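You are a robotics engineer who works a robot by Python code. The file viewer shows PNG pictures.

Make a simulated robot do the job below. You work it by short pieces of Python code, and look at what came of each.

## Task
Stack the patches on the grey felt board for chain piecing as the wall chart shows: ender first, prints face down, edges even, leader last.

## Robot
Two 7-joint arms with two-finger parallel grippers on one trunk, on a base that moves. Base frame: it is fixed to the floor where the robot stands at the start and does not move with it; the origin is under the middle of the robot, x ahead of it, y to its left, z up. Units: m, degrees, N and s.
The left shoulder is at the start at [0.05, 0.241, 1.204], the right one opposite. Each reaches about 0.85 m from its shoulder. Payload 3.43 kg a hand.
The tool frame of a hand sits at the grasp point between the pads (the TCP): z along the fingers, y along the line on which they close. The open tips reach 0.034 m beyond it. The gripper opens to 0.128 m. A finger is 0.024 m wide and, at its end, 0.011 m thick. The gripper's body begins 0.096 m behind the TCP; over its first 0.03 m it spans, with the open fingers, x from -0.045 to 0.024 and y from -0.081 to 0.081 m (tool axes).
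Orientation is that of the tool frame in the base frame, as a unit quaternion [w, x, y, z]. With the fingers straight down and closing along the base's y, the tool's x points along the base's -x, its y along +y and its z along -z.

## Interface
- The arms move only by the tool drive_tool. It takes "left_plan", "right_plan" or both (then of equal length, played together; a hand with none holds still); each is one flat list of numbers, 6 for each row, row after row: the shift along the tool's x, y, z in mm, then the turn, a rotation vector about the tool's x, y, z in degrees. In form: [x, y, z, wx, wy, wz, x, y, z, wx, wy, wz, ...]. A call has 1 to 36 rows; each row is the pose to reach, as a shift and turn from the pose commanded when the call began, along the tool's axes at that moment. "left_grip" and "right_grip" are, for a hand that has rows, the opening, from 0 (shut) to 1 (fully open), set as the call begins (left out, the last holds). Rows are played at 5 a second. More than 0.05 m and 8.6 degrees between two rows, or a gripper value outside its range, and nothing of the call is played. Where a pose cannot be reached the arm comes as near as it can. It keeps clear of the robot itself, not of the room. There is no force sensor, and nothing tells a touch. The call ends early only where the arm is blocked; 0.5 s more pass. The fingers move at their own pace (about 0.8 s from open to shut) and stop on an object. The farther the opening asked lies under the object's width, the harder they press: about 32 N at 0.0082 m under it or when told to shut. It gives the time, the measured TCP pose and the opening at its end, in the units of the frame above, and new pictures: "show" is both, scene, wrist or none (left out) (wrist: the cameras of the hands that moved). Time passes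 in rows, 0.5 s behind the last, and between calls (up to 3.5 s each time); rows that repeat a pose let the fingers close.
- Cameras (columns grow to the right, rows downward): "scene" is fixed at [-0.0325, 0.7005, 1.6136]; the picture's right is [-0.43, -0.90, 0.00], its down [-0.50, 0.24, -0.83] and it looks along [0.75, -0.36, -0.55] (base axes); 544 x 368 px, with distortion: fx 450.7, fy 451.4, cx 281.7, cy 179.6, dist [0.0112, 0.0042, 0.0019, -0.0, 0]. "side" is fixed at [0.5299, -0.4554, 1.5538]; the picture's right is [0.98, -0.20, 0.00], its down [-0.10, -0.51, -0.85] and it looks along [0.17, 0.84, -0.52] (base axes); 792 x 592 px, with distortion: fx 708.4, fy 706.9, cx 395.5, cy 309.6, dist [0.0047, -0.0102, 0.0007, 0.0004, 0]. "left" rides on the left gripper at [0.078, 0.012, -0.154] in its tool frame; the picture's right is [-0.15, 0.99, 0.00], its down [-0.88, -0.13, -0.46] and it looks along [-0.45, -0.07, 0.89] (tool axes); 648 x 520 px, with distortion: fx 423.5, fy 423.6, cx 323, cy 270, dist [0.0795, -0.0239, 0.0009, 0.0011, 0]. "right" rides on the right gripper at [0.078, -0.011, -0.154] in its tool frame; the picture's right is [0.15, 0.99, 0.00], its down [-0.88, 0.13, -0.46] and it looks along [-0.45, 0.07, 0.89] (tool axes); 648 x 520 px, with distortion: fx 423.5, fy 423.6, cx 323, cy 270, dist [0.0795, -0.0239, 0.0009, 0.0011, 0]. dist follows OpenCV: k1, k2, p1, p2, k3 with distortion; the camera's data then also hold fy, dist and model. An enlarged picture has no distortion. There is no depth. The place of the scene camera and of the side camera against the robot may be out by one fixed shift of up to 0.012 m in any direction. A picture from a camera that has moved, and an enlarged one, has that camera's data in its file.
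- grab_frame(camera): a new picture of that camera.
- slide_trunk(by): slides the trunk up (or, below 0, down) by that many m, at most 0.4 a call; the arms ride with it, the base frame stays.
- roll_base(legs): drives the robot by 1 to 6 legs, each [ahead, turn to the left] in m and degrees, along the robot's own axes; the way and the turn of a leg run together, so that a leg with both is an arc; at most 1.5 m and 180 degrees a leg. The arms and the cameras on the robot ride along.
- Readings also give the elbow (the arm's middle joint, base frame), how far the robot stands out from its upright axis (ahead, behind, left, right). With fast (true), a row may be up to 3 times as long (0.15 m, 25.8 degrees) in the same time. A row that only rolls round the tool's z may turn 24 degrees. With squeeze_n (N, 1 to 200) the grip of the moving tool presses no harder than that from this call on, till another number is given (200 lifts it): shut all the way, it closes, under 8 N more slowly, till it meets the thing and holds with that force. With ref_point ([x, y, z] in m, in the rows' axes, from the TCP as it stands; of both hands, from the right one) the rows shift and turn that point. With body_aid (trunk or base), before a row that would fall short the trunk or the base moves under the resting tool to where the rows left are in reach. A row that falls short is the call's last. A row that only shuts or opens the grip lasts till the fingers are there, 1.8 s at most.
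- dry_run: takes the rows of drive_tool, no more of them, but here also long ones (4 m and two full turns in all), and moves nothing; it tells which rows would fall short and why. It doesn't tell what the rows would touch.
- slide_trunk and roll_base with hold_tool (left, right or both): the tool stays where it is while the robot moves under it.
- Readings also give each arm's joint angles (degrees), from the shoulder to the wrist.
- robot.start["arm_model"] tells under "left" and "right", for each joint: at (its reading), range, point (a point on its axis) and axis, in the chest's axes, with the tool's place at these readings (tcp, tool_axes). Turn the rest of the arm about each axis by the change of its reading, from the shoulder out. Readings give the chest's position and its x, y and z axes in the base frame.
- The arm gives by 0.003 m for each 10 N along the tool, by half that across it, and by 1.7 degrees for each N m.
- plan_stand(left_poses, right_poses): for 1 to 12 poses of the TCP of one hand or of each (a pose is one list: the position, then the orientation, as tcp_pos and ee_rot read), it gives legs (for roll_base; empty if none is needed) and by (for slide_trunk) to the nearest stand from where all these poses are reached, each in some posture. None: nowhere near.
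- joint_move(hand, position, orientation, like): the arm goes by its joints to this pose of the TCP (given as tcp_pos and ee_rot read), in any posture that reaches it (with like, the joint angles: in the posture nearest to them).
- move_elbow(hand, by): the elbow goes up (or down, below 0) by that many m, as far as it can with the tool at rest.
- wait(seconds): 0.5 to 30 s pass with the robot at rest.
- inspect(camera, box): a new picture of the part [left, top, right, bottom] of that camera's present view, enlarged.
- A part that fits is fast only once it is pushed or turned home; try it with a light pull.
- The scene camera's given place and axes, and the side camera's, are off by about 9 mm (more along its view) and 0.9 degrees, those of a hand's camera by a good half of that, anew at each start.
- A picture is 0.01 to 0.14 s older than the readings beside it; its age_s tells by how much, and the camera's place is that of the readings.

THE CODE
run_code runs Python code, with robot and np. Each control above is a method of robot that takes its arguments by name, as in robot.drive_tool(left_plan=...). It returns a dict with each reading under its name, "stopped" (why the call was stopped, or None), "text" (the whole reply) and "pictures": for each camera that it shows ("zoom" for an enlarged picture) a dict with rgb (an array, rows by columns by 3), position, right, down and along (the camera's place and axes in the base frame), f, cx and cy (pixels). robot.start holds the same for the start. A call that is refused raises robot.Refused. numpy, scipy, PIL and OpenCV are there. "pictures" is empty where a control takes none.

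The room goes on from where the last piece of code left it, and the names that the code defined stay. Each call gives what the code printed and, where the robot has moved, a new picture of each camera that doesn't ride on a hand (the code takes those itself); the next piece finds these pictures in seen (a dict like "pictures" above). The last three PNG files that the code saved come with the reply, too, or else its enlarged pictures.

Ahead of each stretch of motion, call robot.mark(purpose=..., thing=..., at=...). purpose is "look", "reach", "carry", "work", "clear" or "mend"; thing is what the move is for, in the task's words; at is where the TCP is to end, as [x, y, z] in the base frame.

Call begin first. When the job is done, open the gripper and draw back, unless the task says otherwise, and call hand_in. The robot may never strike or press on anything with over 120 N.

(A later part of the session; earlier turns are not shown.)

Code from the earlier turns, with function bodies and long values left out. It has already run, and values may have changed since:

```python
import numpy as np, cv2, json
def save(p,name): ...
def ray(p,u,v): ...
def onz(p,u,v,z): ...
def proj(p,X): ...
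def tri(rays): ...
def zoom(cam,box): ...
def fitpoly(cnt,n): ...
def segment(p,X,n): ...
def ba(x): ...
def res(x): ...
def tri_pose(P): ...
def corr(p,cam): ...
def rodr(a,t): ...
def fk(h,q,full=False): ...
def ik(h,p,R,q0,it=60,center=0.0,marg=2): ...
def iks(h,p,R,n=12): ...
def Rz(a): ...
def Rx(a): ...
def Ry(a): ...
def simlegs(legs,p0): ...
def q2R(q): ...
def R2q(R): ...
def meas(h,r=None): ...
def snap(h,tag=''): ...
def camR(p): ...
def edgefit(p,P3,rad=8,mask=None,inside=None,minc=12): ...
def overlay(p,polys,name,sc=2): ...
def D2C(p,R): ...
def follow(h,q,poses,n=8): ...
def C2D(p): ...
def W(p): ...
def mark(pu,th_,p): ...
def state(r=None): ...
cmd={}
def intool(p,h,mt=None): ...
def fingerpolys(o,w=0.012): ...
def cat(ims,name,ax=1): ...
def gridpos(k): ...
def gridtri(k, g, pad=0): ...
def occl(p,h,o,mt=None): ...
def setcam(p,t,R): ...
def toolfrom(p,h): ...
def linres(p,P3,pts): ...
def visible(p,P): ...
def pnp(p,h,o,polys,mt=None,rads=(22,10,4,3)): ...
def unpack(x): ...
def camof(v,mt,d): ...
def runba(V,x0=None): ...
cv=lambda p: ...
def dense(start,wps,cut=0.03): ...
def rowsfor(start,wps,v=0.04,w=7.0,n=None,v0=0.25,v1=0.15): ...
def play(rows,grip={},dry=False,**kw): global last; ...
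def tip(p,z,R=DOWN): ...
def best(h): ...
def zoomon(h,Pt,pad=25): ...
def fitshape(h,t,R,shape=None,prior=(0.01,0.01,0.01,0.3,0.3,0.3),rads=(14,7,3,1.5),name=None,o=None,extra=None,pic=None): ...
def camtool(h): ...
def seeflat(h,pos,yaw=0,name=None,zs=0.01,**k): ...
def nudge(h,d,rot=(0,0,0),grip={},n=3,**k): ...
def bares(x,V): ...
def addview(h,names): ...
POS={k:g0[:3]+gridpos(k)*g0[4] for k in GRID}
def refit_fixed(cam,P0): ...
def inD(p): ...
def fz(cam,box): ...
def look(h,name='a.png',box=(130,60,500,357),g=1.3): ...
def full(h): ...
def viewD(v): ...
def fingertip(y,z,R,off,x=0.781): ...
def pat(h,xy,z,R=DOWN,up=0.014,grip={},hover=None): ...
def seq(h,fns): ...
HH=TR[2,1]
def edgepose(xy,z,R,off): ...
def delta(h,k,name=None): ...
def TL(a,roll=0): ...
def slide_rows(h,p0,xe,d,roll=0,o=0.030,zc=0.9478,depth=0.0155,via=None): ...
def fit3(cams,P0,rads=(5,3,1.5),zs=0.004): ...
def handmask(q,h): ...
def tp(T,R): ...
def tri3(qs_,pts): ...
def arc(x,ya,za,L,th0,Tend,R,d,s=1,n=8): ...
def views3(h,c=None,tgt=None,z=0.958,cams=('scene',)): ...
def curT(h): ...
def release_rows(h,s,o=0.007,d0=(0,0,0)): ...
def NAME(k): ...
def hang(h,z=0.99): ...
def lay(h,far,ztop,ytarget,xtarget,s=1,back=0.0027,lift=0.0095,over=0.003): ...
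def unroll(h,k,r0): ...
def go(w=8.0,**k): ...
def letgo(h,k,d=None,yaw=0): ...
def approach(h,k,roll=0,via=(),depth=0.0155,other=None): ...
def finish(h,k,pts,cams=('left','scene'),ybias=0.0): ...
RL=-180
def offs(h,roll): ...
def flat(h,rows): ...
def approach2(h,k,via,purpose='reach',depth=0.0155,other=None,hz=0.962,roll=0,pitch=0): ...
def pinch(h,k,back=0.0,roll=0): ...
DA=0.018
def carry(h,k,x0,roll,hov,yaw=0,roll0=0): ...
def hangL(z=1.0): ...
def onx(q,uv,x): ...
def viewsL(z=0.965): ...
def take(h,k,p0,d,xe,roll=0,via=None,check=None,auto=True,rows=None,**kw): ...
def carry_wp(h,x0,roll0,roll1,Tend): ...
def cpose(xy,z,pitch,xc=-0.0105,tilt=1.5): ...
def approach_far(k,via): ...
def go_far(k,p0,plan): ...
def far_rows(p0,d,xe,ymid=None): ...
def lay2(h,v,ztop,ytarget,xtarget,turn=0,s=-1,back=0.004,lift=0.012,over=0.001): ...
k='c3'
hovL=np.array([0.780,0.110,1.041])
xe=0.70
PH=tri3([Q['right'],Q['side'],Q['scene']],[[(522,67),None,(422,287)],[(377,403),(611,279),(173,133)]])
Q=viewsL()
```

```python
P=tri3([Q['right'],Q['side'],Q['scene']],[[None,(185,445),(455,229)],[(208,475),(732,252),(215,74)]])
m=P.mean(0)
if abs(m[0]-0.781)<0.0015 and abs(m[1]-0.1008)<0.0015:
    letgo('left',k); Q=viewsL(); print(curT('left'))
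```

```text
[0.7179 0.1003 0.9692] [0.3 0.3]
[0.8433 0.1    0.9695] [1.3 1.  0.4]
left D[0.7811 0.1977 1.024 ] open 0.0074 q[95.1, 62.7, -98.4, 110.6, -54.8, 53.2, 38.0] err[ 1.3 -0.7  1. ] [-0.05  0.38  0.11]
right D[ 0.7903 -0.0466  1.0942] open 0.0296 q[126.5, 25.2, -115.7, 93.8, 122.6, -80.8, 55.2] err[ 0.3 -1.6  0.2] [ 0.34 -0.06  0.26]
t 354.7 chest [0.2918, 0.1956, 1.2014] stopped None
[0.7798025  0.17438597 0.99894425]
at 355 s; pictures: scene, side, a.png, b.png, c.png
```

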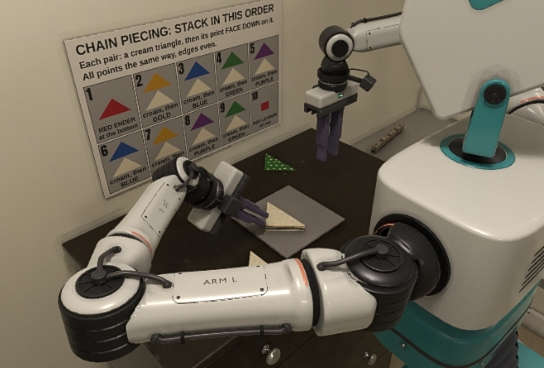

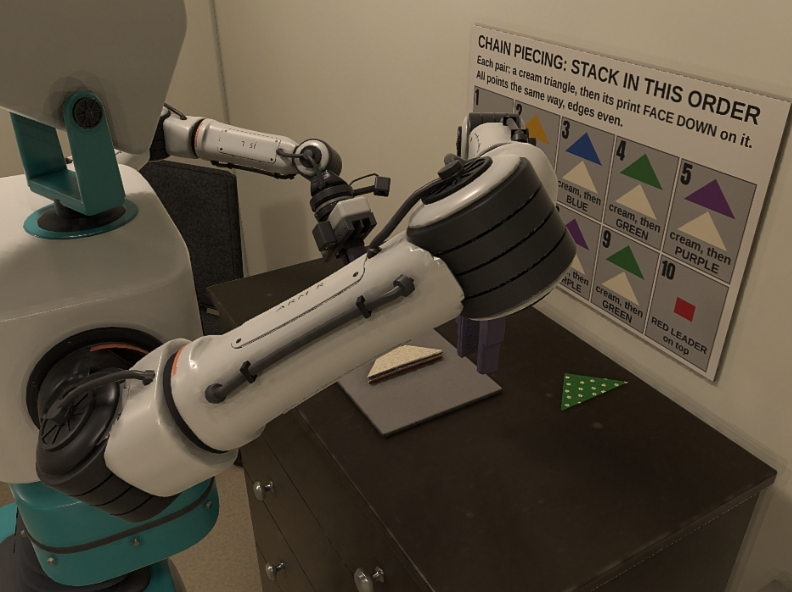

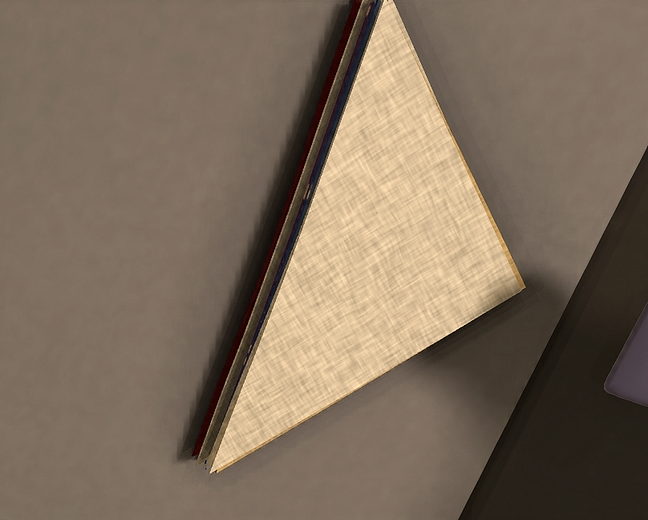

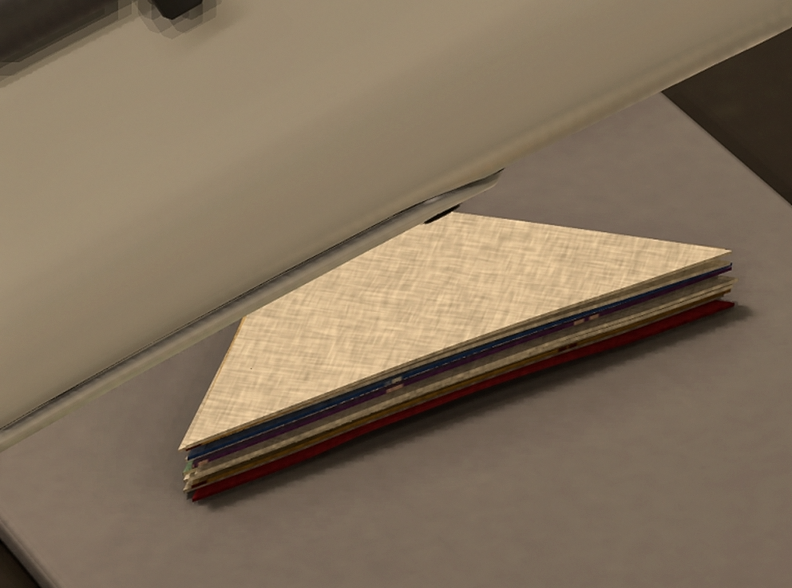

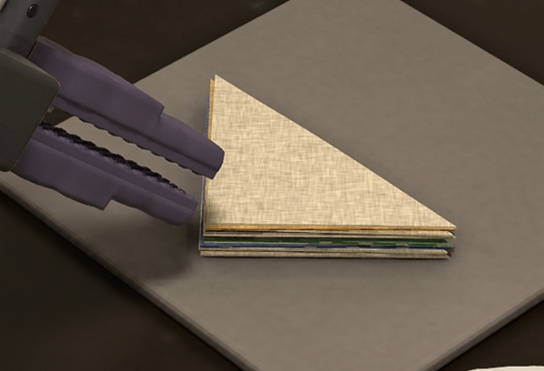

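```python
k='purpL'; xe=0.70; hovL=np.array([0.780,0.110,1.042])
via=[tp([0.765,0.225,1.016],TL(-33,RL))]
p0=np.array([POS[k][0],POS[k][1]+HH-DA]); off=offs('left',RL); R=TL(1.5,RL)
r1=rowsfor(cmd['left'],via+[edgepose(p0,0.985,R,off),edgepose(p0,0.962,R,off)],0.04,8.0)
sv=cmd['left']; cmd['left']=r1[-1][:2]
A,Cq=slide_rows('left',p0,xe,np.array([0,0.001,0.0007]),RL,depth=DA)
r3=rowsfor(Cq[-1],carry_wp('left',xe,RL,0,hovL)); cmd['left']=sv
t=play({'left':r1+A+Cq+r3},dry=True)
if 'short' not in t:
    p0,dL=approach2('left',k,via,depth=DA,roll=RL); print(dL)
```

```text
71 rows: every row is in reach
10 rows: every row is in reach
left D[0.697  0.3747 0.9958] open 0.0303 q[112.3, 73.1, -107.2, 128.5, -82.9, 90.7, 57.4] err[-0.7  0.4 -0.6] [-0.14  0.46  0.02]
right D[ 0.7905 -0.0468  1.0941] open 0.0296 q[126.8, 25.1, -115.5, 93.5, 122.9, -81.3, 55.0] err[ 0.5 -1.8  0.1] [0.25 0.07 0.26]
t 357.0 chest [0.2912, 0.1961, 1.1985] stopped None
 in tool [ 0.5 28.1 46.6] D [0.696  0.3491 0.9489] yaw -0.09 [32, 38, 8] 0.09 | tool-cmd [-1.8  1.8 -0.1] [-0.05  0.44 -0.11]
 cmd = real + [0.5 0.4 0.8]
[0.00051246 0.00035815 0.0003    ]
at 357 s; pictures: scene, side, a.png
```

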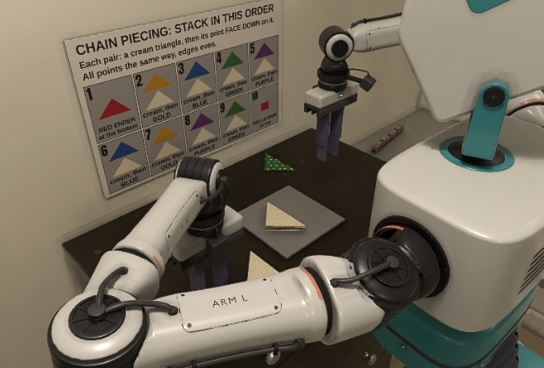

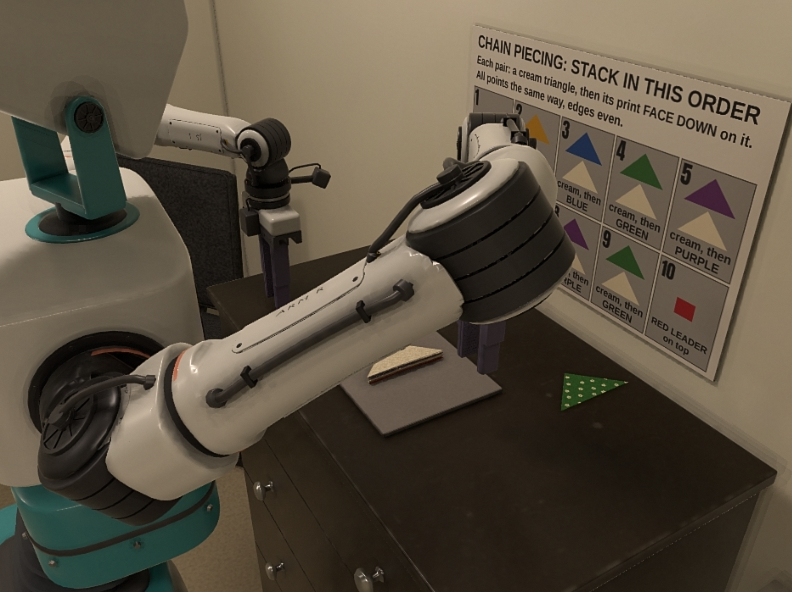

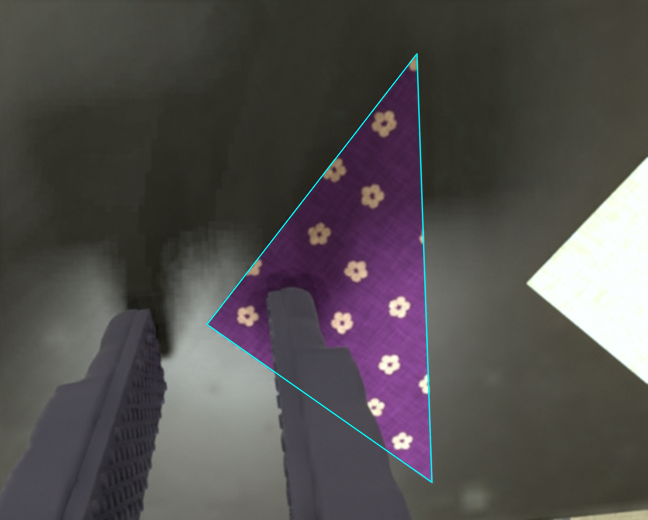

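```python
dL[2]=0.0005; dL[1]=0.0012
take('left',k,p0,dL,xe,roll=RL,check=carry_wp('left',xe,RL,0,hovL),depth=DA)
```

```text
61 rows: every row is in reach
 in tool [ 0.1 23.5 43.3] D [0.7    0.4916 0.9488] yaw 0.16 [25, 38, 8] 0.07 | tool-cmd [-0.7 -0.9  0.2] [-0.45  0.14  0.17]
overhang 0.0157
left D[0.6995 0.5313 0.9775] open 0.0014 q[105.7, 95.9, -113.3, 84.2, -46.0, 90.3, -11.2] err[-1.  -0.9  2.2] [-0.36  0.07  0.14]
right D[ 0.7901 -0.0469  1.0942] open 0.0296 q[127.0, 25.1, -115.3, 93.2, 123.2, -81.7, 54.9] err[ 0.1 -1.9  0.2] [ 0.34 -0.06  0.26]
t 365.5 chest [0.2911, 0.1951, 1.1945] stopped None
at 366 s; pictures: scene, side, a.png, b.png
```

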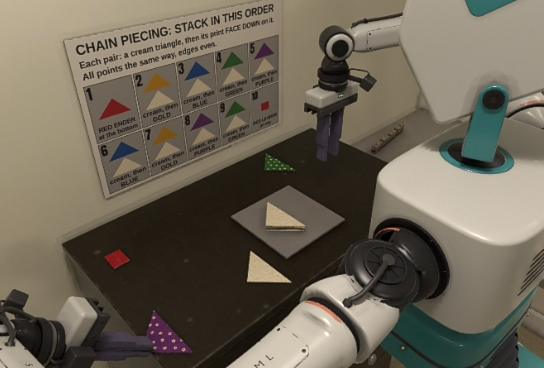

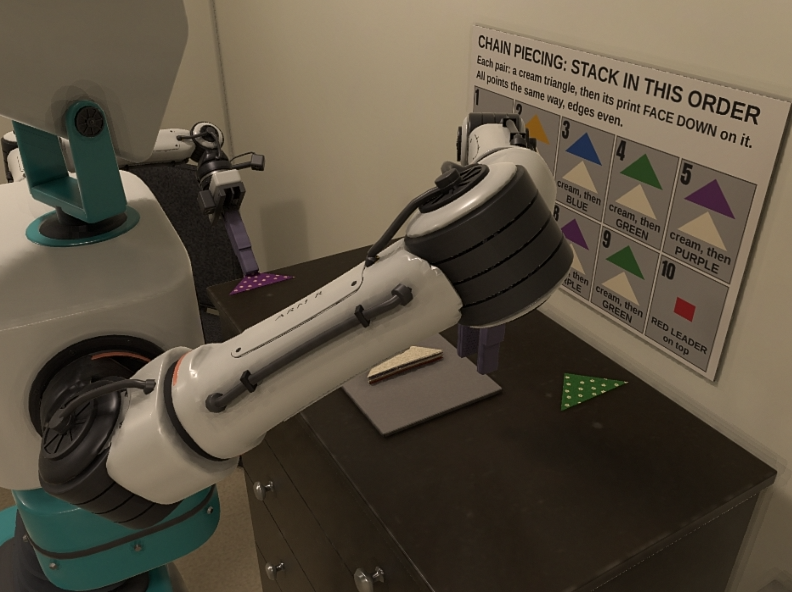

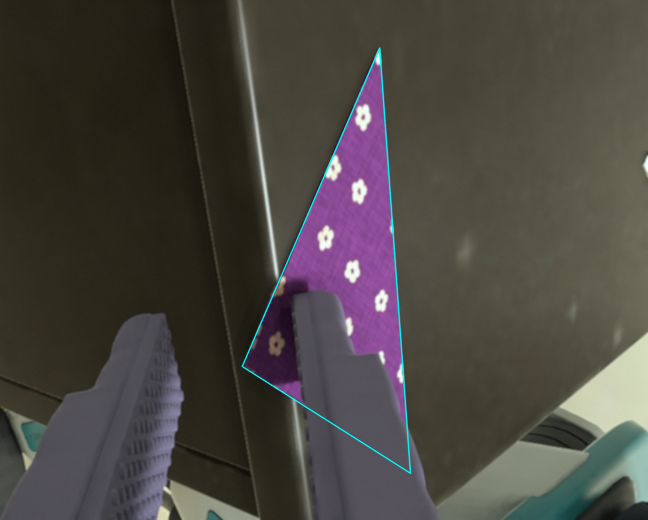

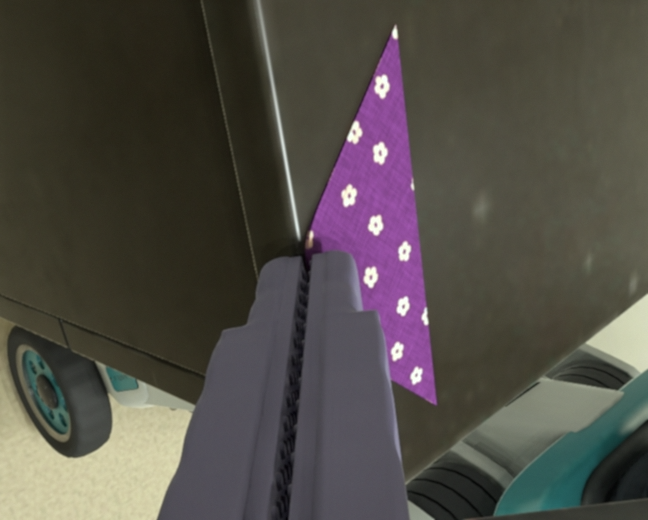

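```python
carry('left',k,xe,0,hovL,roll0=RL); Q=hangL()
```

```text
29 rows: every row is in reach
left D[0.7799 0.1342 1.0665] open 0.0019 q[93.5, 53.1, -86.6, 110.4, -61.2, 56.5, -125.7] err[-0.1  0.1  0.5] [-0.09  0.17  0.2 ]
right D[ 0.7904 -0.0467  1.0942] open 0.0296 q[127.2, 25.1, -115.2, 93.0, 123.3, -82.0, 54.8] err[ 0.4 -1.7  0.2] [ 0.34 -0.06  0.26]
t 371.6 chest [0.2917, 0.1961, 1.1915] stopped None
T [0.7807 0.11   1.0425] cmdT [0.78  0.11  1.042]
at 373 s; pictures: scene, side, a.png, b.png, c.png
```

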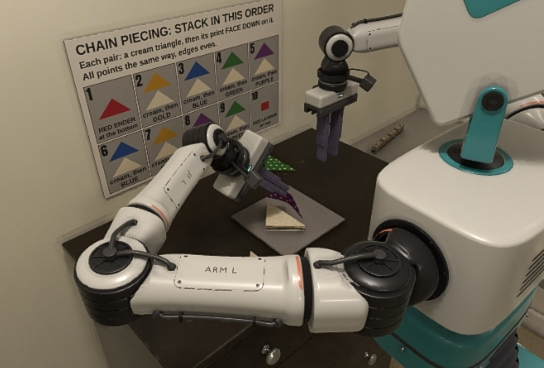

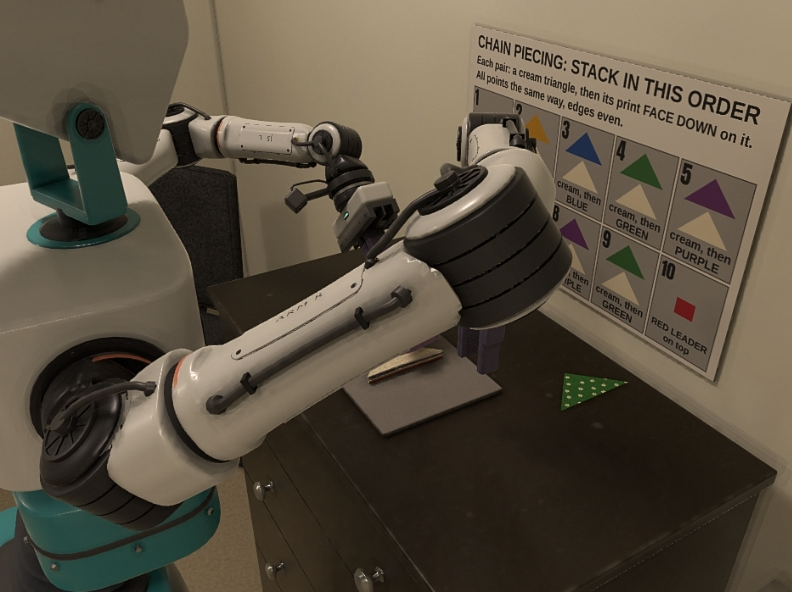

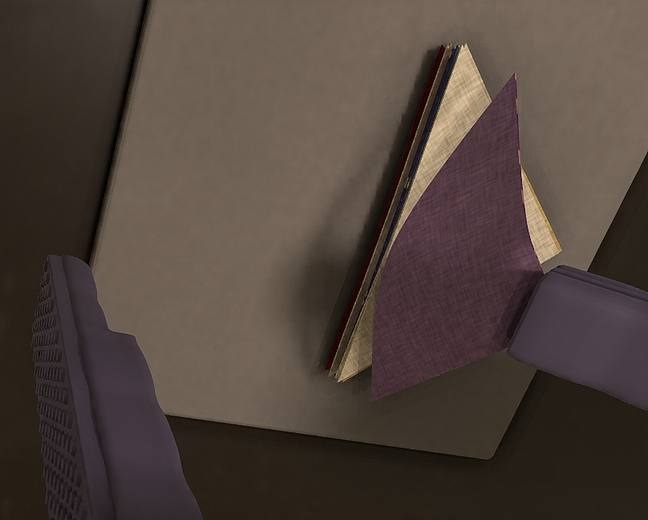

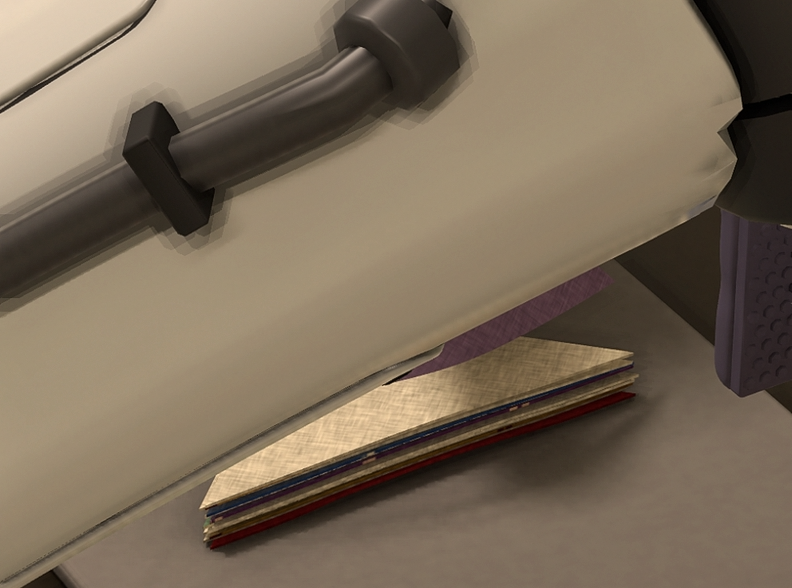

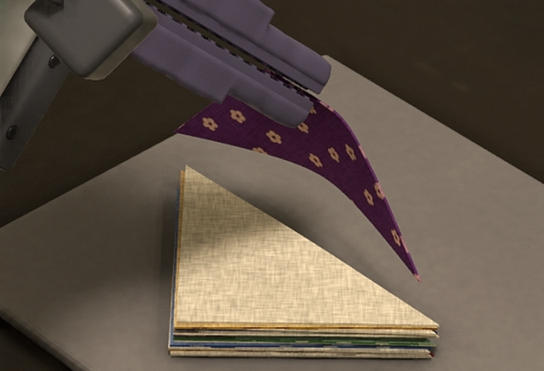

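```python
PH=tri3([Q['right'],Q['side'],Q['scene']],[[(515,73),None,(420,282)],[(372,400),(615,281),(175,132)]])
print(PH.mean(0)-curT('left'), np.linalg.norm(PH[0]-PH[1]))
```

```text
[0.7234 0.106  0.9891] [1.7 1.7]
[0.8411 0.106  0.9879] [1.4 1.3 0.3]
[ 0.002242   -0.00400722 -0.05346603] 0.11767671977496698
at 373 s; pictures: none, as the robot has not moved
```

```python
lay('left',(PH[0]+PH[1])/2,0.970,0.101,0.781,s=-1,back=0.0028,lift=0.012,over=0.001); Q=viewsL()
```

```text
L 0.0536 th 85.7 dx 0.0022
left D[0.7792 0.1743 1.0067] open 0.0019 q[85.1, 59.7, -87.5, 111.2, -62.3, 54.2, -135.6] err[ 0.4 -1.6  0.7] [-0.09  0.17  0.2 ]
right D[ 0.7904 -0.0466  1.0942] open 0.0296 q[127.2, 25.1, -115.2, 93.0, 123.3, -82.0, 54.8] err[ 0.4 -1.6  0.2] [0.25 0.07 0.26]
t 375.0 chest [0.2917, 0.1962, 1.1915] stopped None
at 375 s; pictures: scene, side, a.png, b.png, c.png
```

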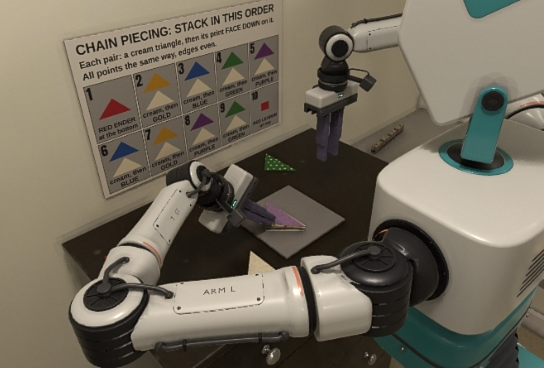

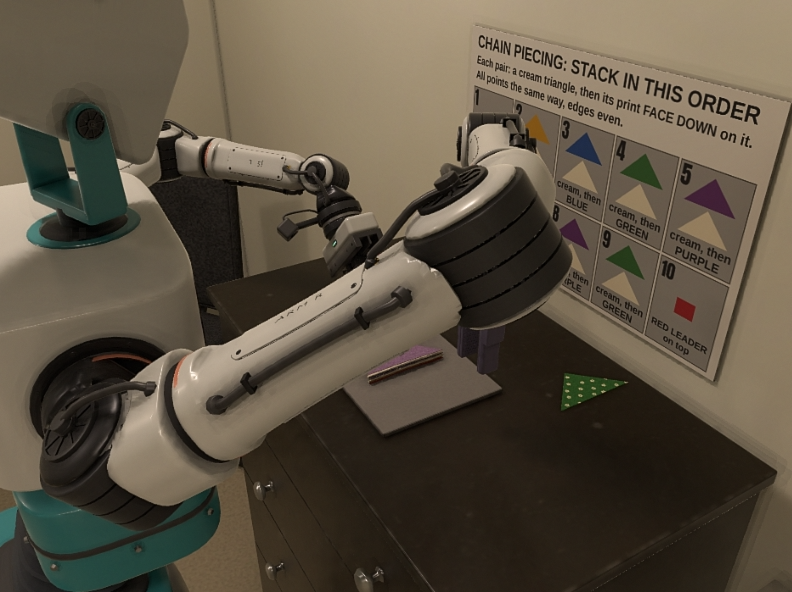

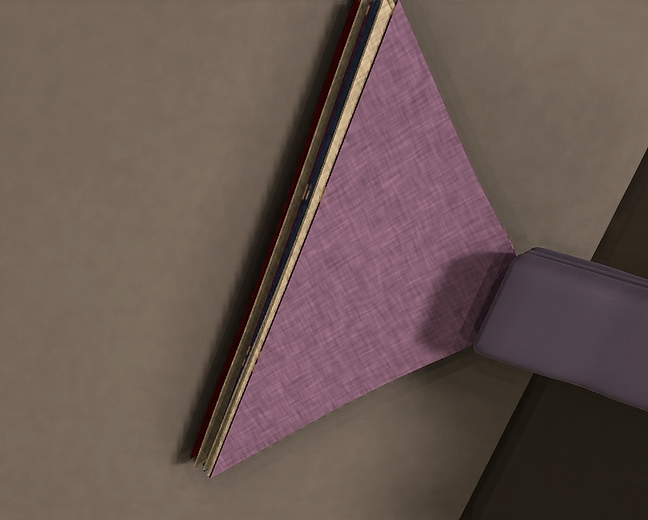

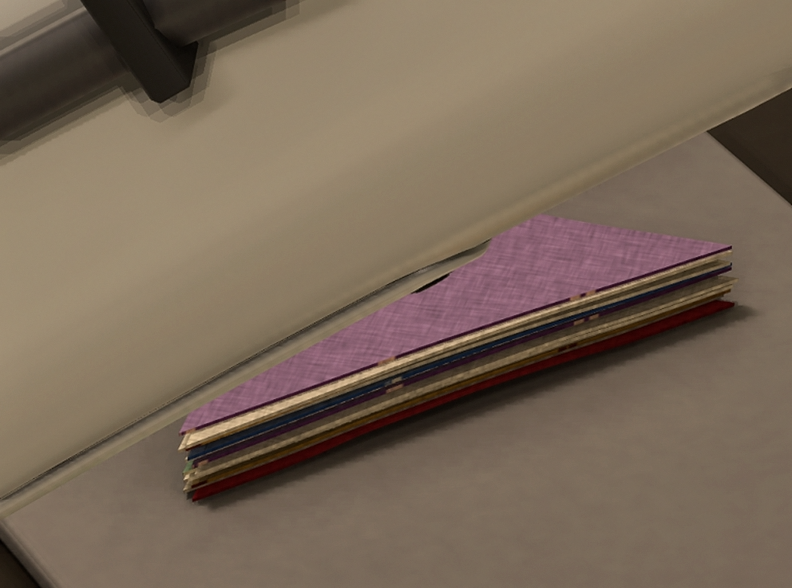

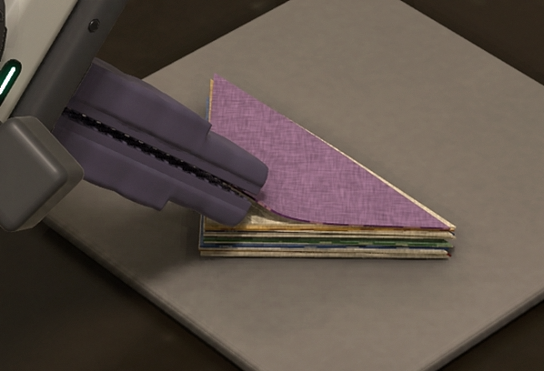

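```python
P=tri3([Q['right'],Q['side'],Q['scene']],[[None,(179,433),(447,229)],[(212,477),(732,246),(214,72)]])
```

```text
[0.7186 0.1034 0.9701] [0.1 0.1]
[0.8433 0.1005 0.9707] [1.1 0.8 0.4]
at 375 s; pictures: none, as the robot has not moved
```

```python
nudge('left',[-0.0012,-0.001,0],(0,0,1.3),n=2); Q=viewsL()
```

```text
at 376 s; pictures: scene, side, a.png, b.png, c.png
```

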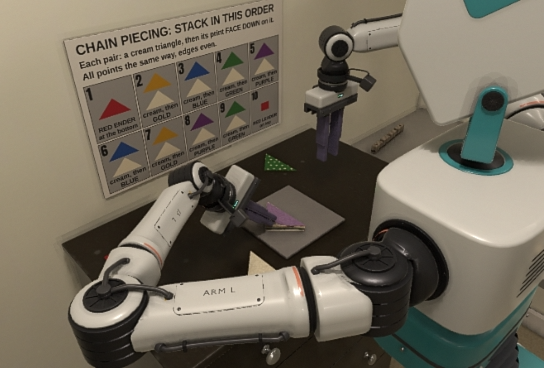

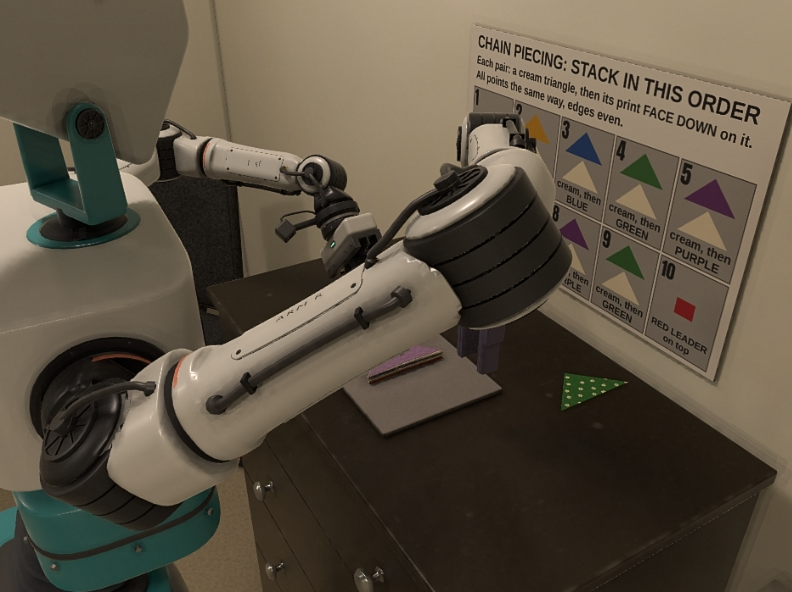

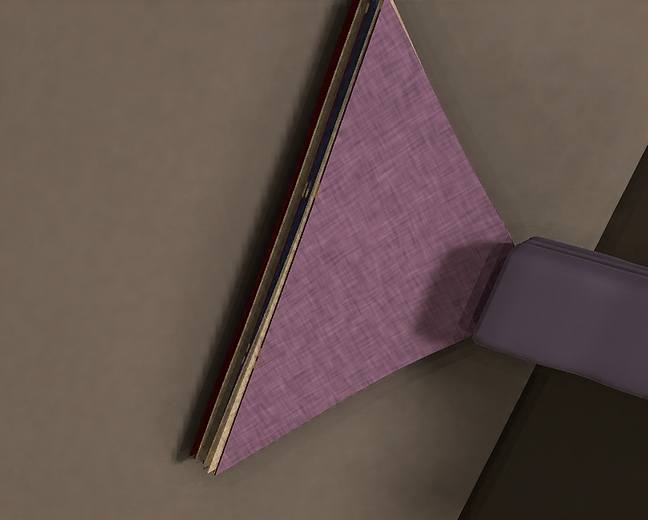

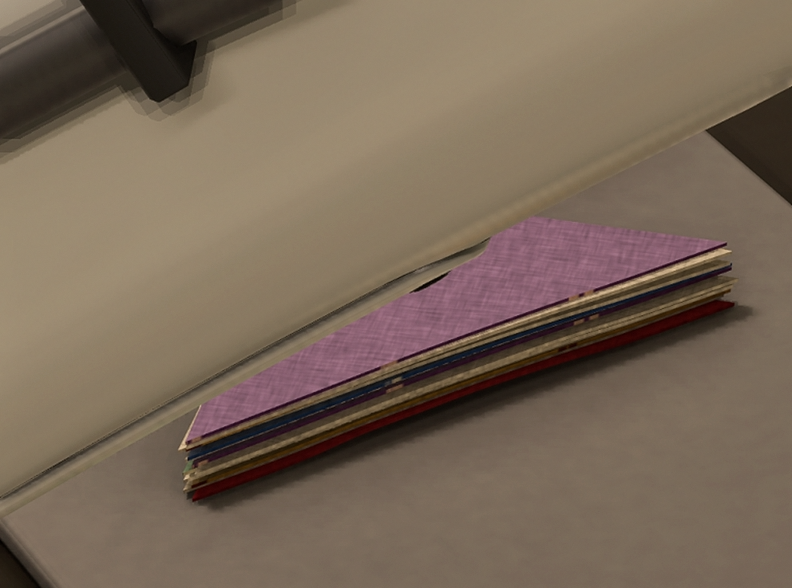

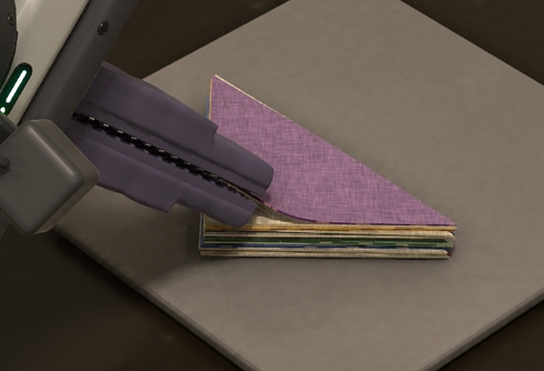

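```python
P=tri3([Q['right'],Q['side'],Q['scene']],[[None,(187,441),(456,225)],[(217,475),(727,243),(212,75)]])
letgo('left',k); Q=viewsL(); print(curT('left'))
```

```text
[0.718  0.0997 0.9705] [0.3 0.3]
[0.8431 0.102  0.9705] [1.2 0.7 0.7]
left D[0.7783 0.1994 1.0239] open 0.0076 q[86.1, 63.9, -85.5, 112.1, -60.1, 57.3, -136.6] err[ 1.3 -0.5 -0.1] [-0.02  0.19 -0.11]
right D[ 0.7904 -0.0467  1.0941] open 0.0296 q[127.2, 25.1, -115.2, 93.0, 123.3, -82.0, 54.8] err[ 0.4 -1.7  0.1] [0.25 0.07 0.26]
t 377.5 chest [0.2917, 0.1962, 1.1915] stopped None
[0.777558   0.17584387 0.99994425]
at 377 s; pictures: scene, side, a.png, b.png, c.png
```

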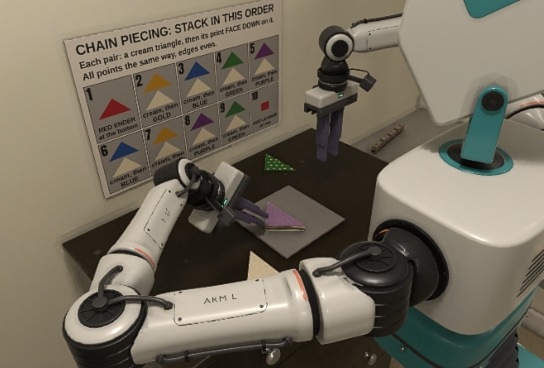

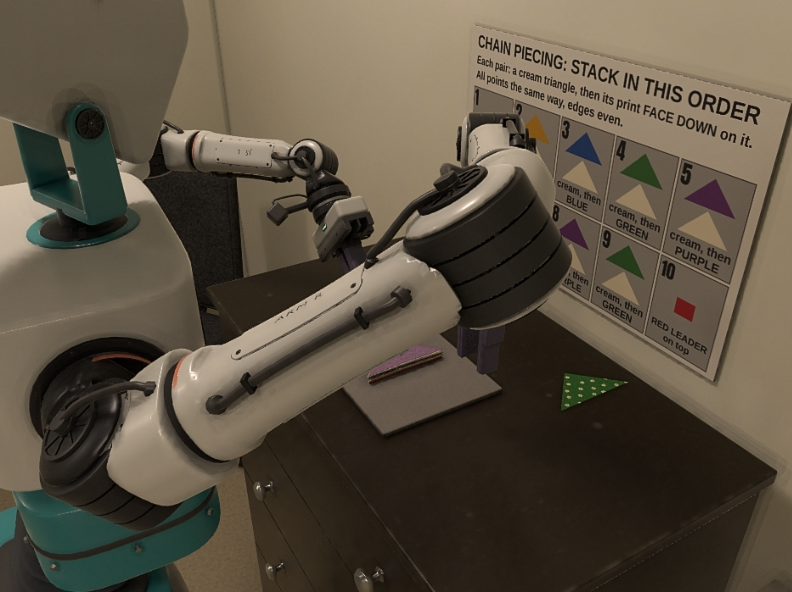

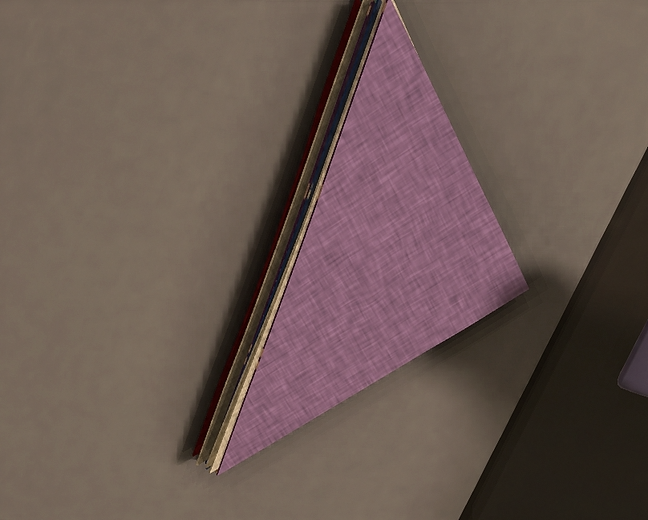

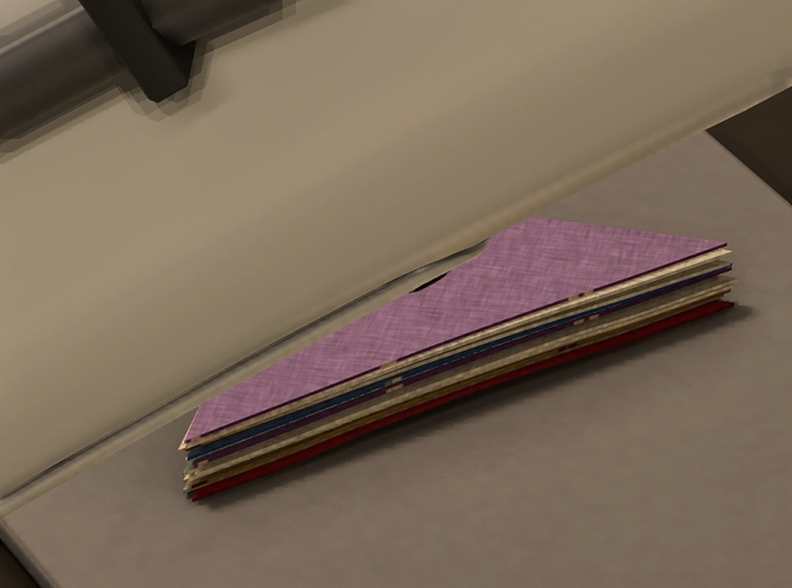

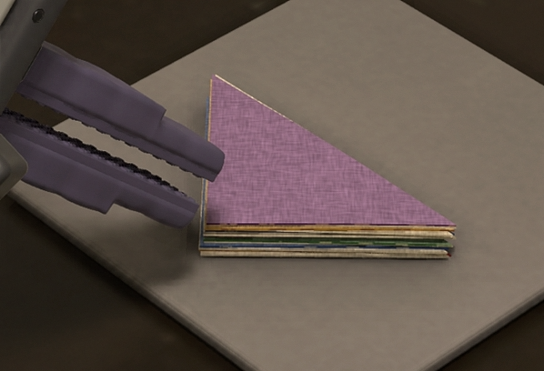

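```python
k='c4'; xe=0.70; hovL=np.array([0.780,0.110,1.043])
a=curT('left')+[0,0.02,0.025]; b=np.array([0.703,0.275,1.015])
via=[tp(a,TL(-38,-9))]+[tp(a+(b-a)*f,TL(-38*(1-f)**2,-9-160*f)) for f in(0.33,0.66,1.0)]
p0=np.array([POS[k][0],POS[k][1]+HH-DA]); off=offs('left',RL); R=TL(1.5,RL)
r1=rowsfor(cmd['left'],via+[edgepose(p0,0.985,R,off),edgepose(p0,0.962,R,off)],0.04,8.0)
sv=cmd['left']; cmd['left']=r1[-1][:2]
A,Cq=slide_rows('left',p0,xe,np.array([0,0.001,0.0007]),RL,depth=DA)
r3=rowsfor(Cq[-1],carry_wp('left',xe,RL,RL,hovL)); cmd['left']=sv
t=play({'left':r1+A+Cq+r3},dry=True)
if 'short' not in t:
    p0,dL=approach2('left',k,via,depth=DA,roll=RL); print(dL)
```

```text
75 rows: every row is in reach
27 rows: every row is in reach
left D[0.6966 0.2825 0.997 ] open 0.0302 q[118.7, 53.4, -113.7, 128.2, -77.0, 81.4, 73.2] err[-1.1 -1.7  0.6] [0.05 0.2  0.02]
right D[ 0.7903 -0.0466  1.0943] open 0.0296 q[127.2, 25.1, -115.2, 93.1, 123.3, -81.9, 54.8] err[ 0.3 -1.6  0.3] [ 0.34 -0.06  0.26]
t 383.3 chest [0.2916, 0.1962, 1.1917] stopped None
 in tool [ 0.3 26.4 46.1] D [0.6972 0.2579 0.9499] yaw 0.2 [31, 40, 9] 0.06 | tool-cmd [-0.7 -1.1  0.3] [0.04 0.16 0.11]
 cmd = real + [0.3 2.  1.3]
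[0.0003314  0.00202088 0.0003    ]
at 383 s; pictures: scene, side, a.png
```

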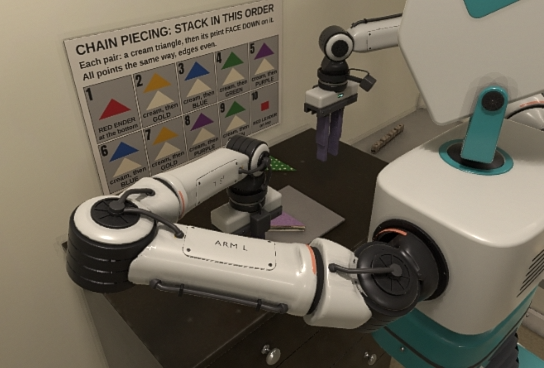

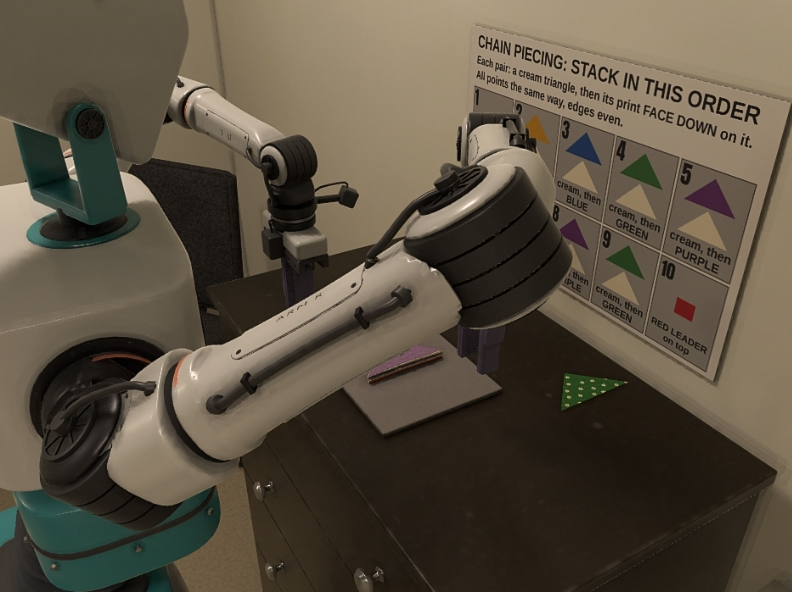

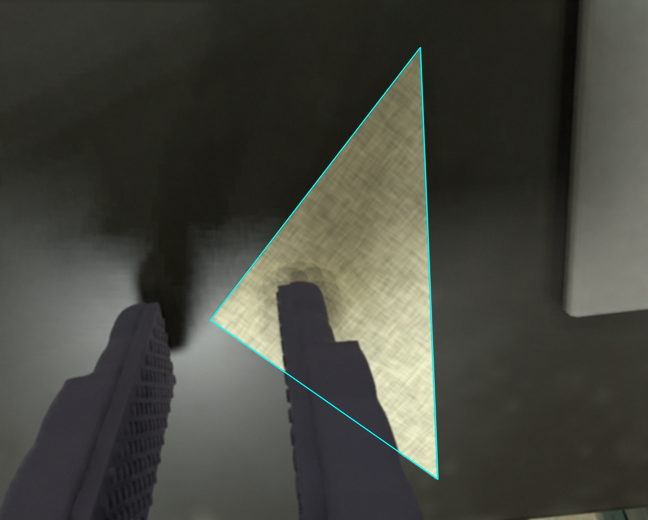

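```python
dL[2]=0.0006; dL[1]=0.0016
take('left',k,p0,dL,xe,roll=RL,check=carry_wp('left',xe,RL,RL,hovL),depth=DA)
```

```text
48 rows: every row is in reach
 in tool [-0.6 24.4 43.5] D [0.6982 0.4925 0.9499] yaw 0.09 [25, 37, 7] 0.05 | tool-cmd [-1.5  0.4  0.6] [-0.48  0.01  0.01]
overhang 0.0166
left D[0.7    0.5309 0.9762] open 0.0018 q[119.2, 96.4, -124.9, 83.9, -47.7, 91.7, -10.2] err[-0.3 -1.7  0.8] [-0.46  0.14 -0.02]
right D[ 0.7899 -0.0469  1.0941] open 0.0296 q[127.0, 25.1, -115.3, 93.2, 123.2, -81.7, 54.9] err[-0.1 -1.9  0.1] [ 0.34 -0.06  0.26]
t 393.5 chest [0.2917, 0.1959, 1.1942] stopped None
at 394 s; pictures: scene, side, a.png, b.png
```

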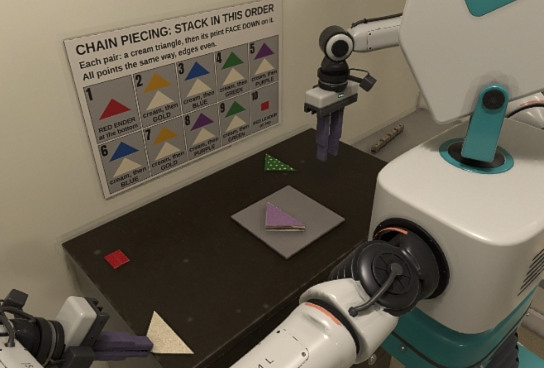

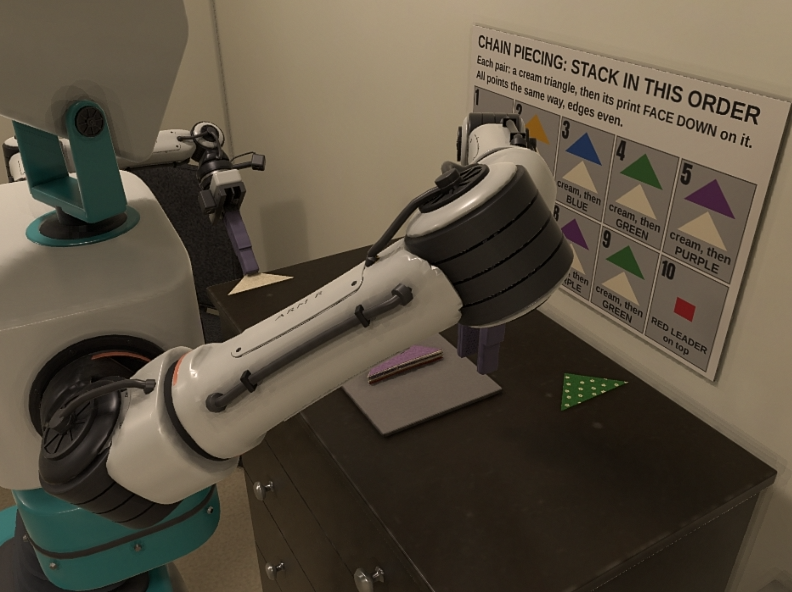

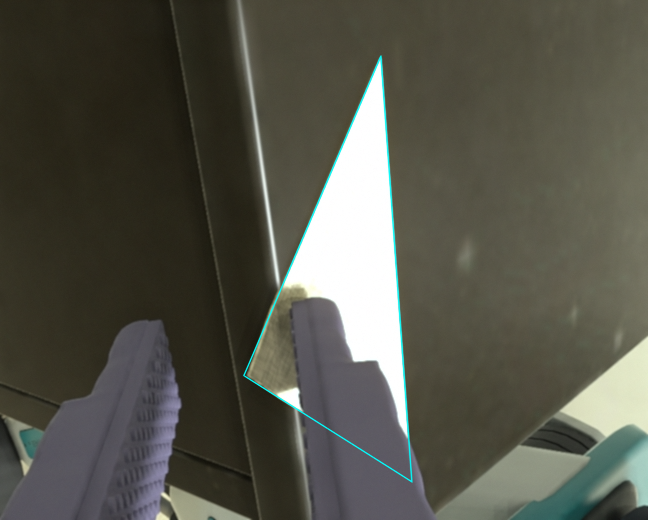

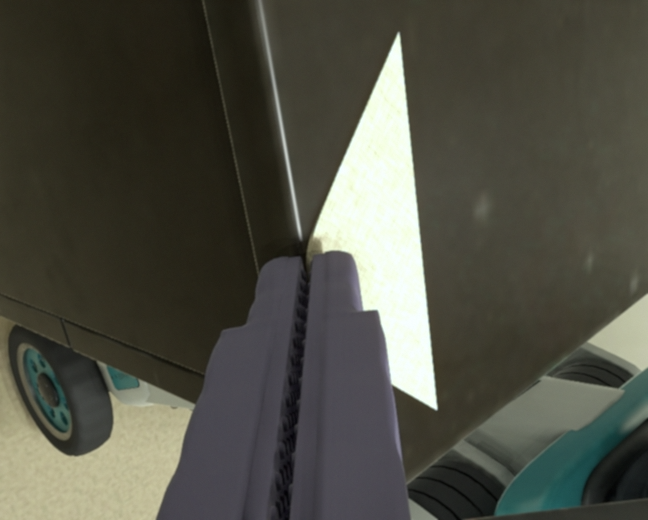

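```python
carry('left',k,xe,RL,hovL,roll0=RL); Q=hangL()
```

```text
15 rows: every row is in reach
left D[0.7806 0.1347 1.0683] open 0.0018 q[115.8, 50.5, -114.2, 110.1, -44.1, 45.5, 42.8] err[0.6 0.6 1.3] [-0.19  0.21 -0.06]
right D[ 0.7899 -0.0467  1.0941] open 0.0296 q[127.3, 25.0, -115.1, 92.9, 123.4, -82.1, 54.8] err[-0.1 -1.7  0.1] [0.25 0.07 0.26]
t 397.0 chest [0.2916, 0.1956, 1.1922] stopped None
T [0.78   0.1117 1.0435] cmdT [0.78  0.11  1.043]
at 398 s; pictures: scene, side, a.png, b.png, c.png
```

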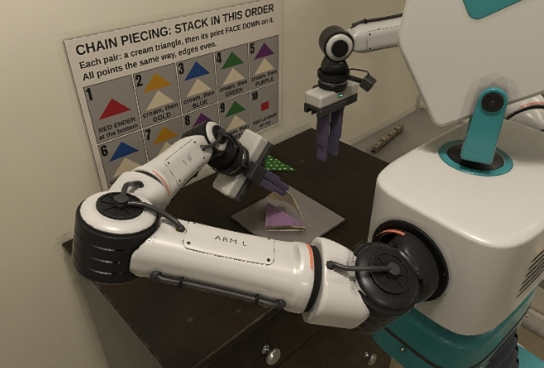

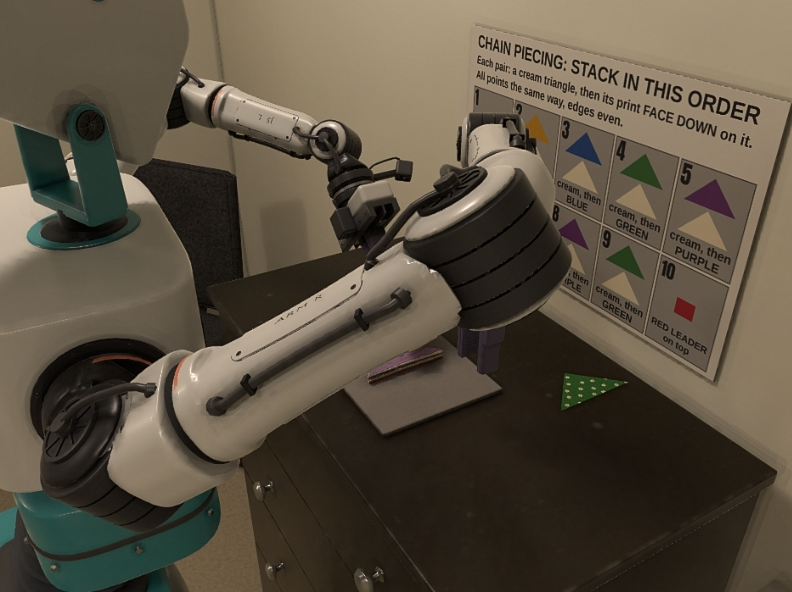

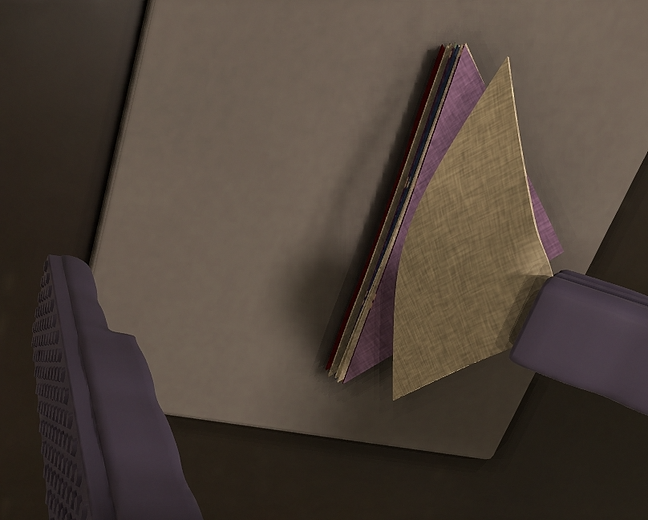

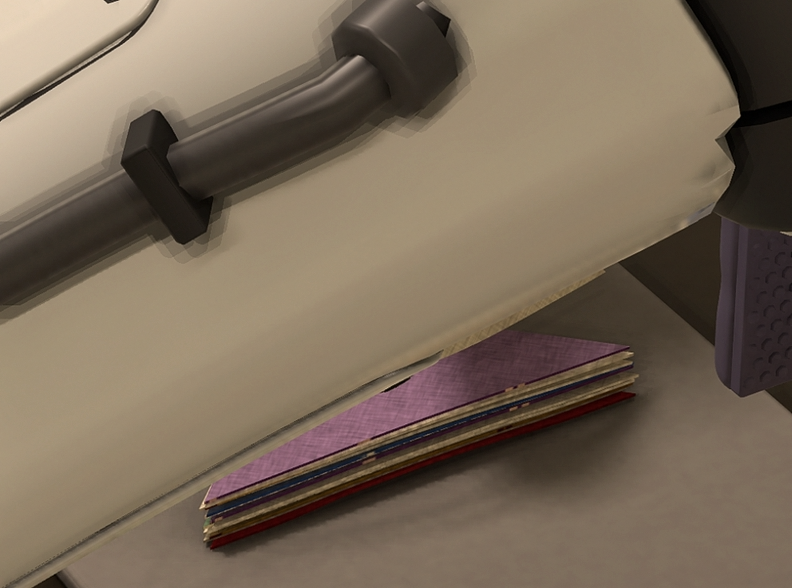

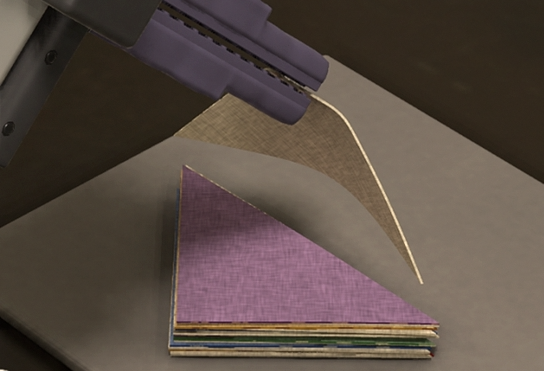

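```python
PH=tri3([Q['right'],Q['side'],Q['scene']],[[(508,57),None,(422,284)],[(393,401),(606,271),(173,135)]])
print(PH.mean(0)-curT('left'), np.linalg.norm(PH[0]-PH[1]))
```

```text
[0.7213 0.1044 0.9874] [0.5 0.5]
[0.8391 0.1101 0.9903] [0.9 0.5 1.1]
[ 0.00018453 -0.00277954 -0.05414786] 0.1179858005420284
at 398 s; pictures: none, as the robot has not moved
```

```python
Q=hangL()
```

```text
T [0.78   0.1117 1.0435] cmdT [0.78  0.11  1.043]
at 398 s; pictures: a.png, b.png, c.png
```

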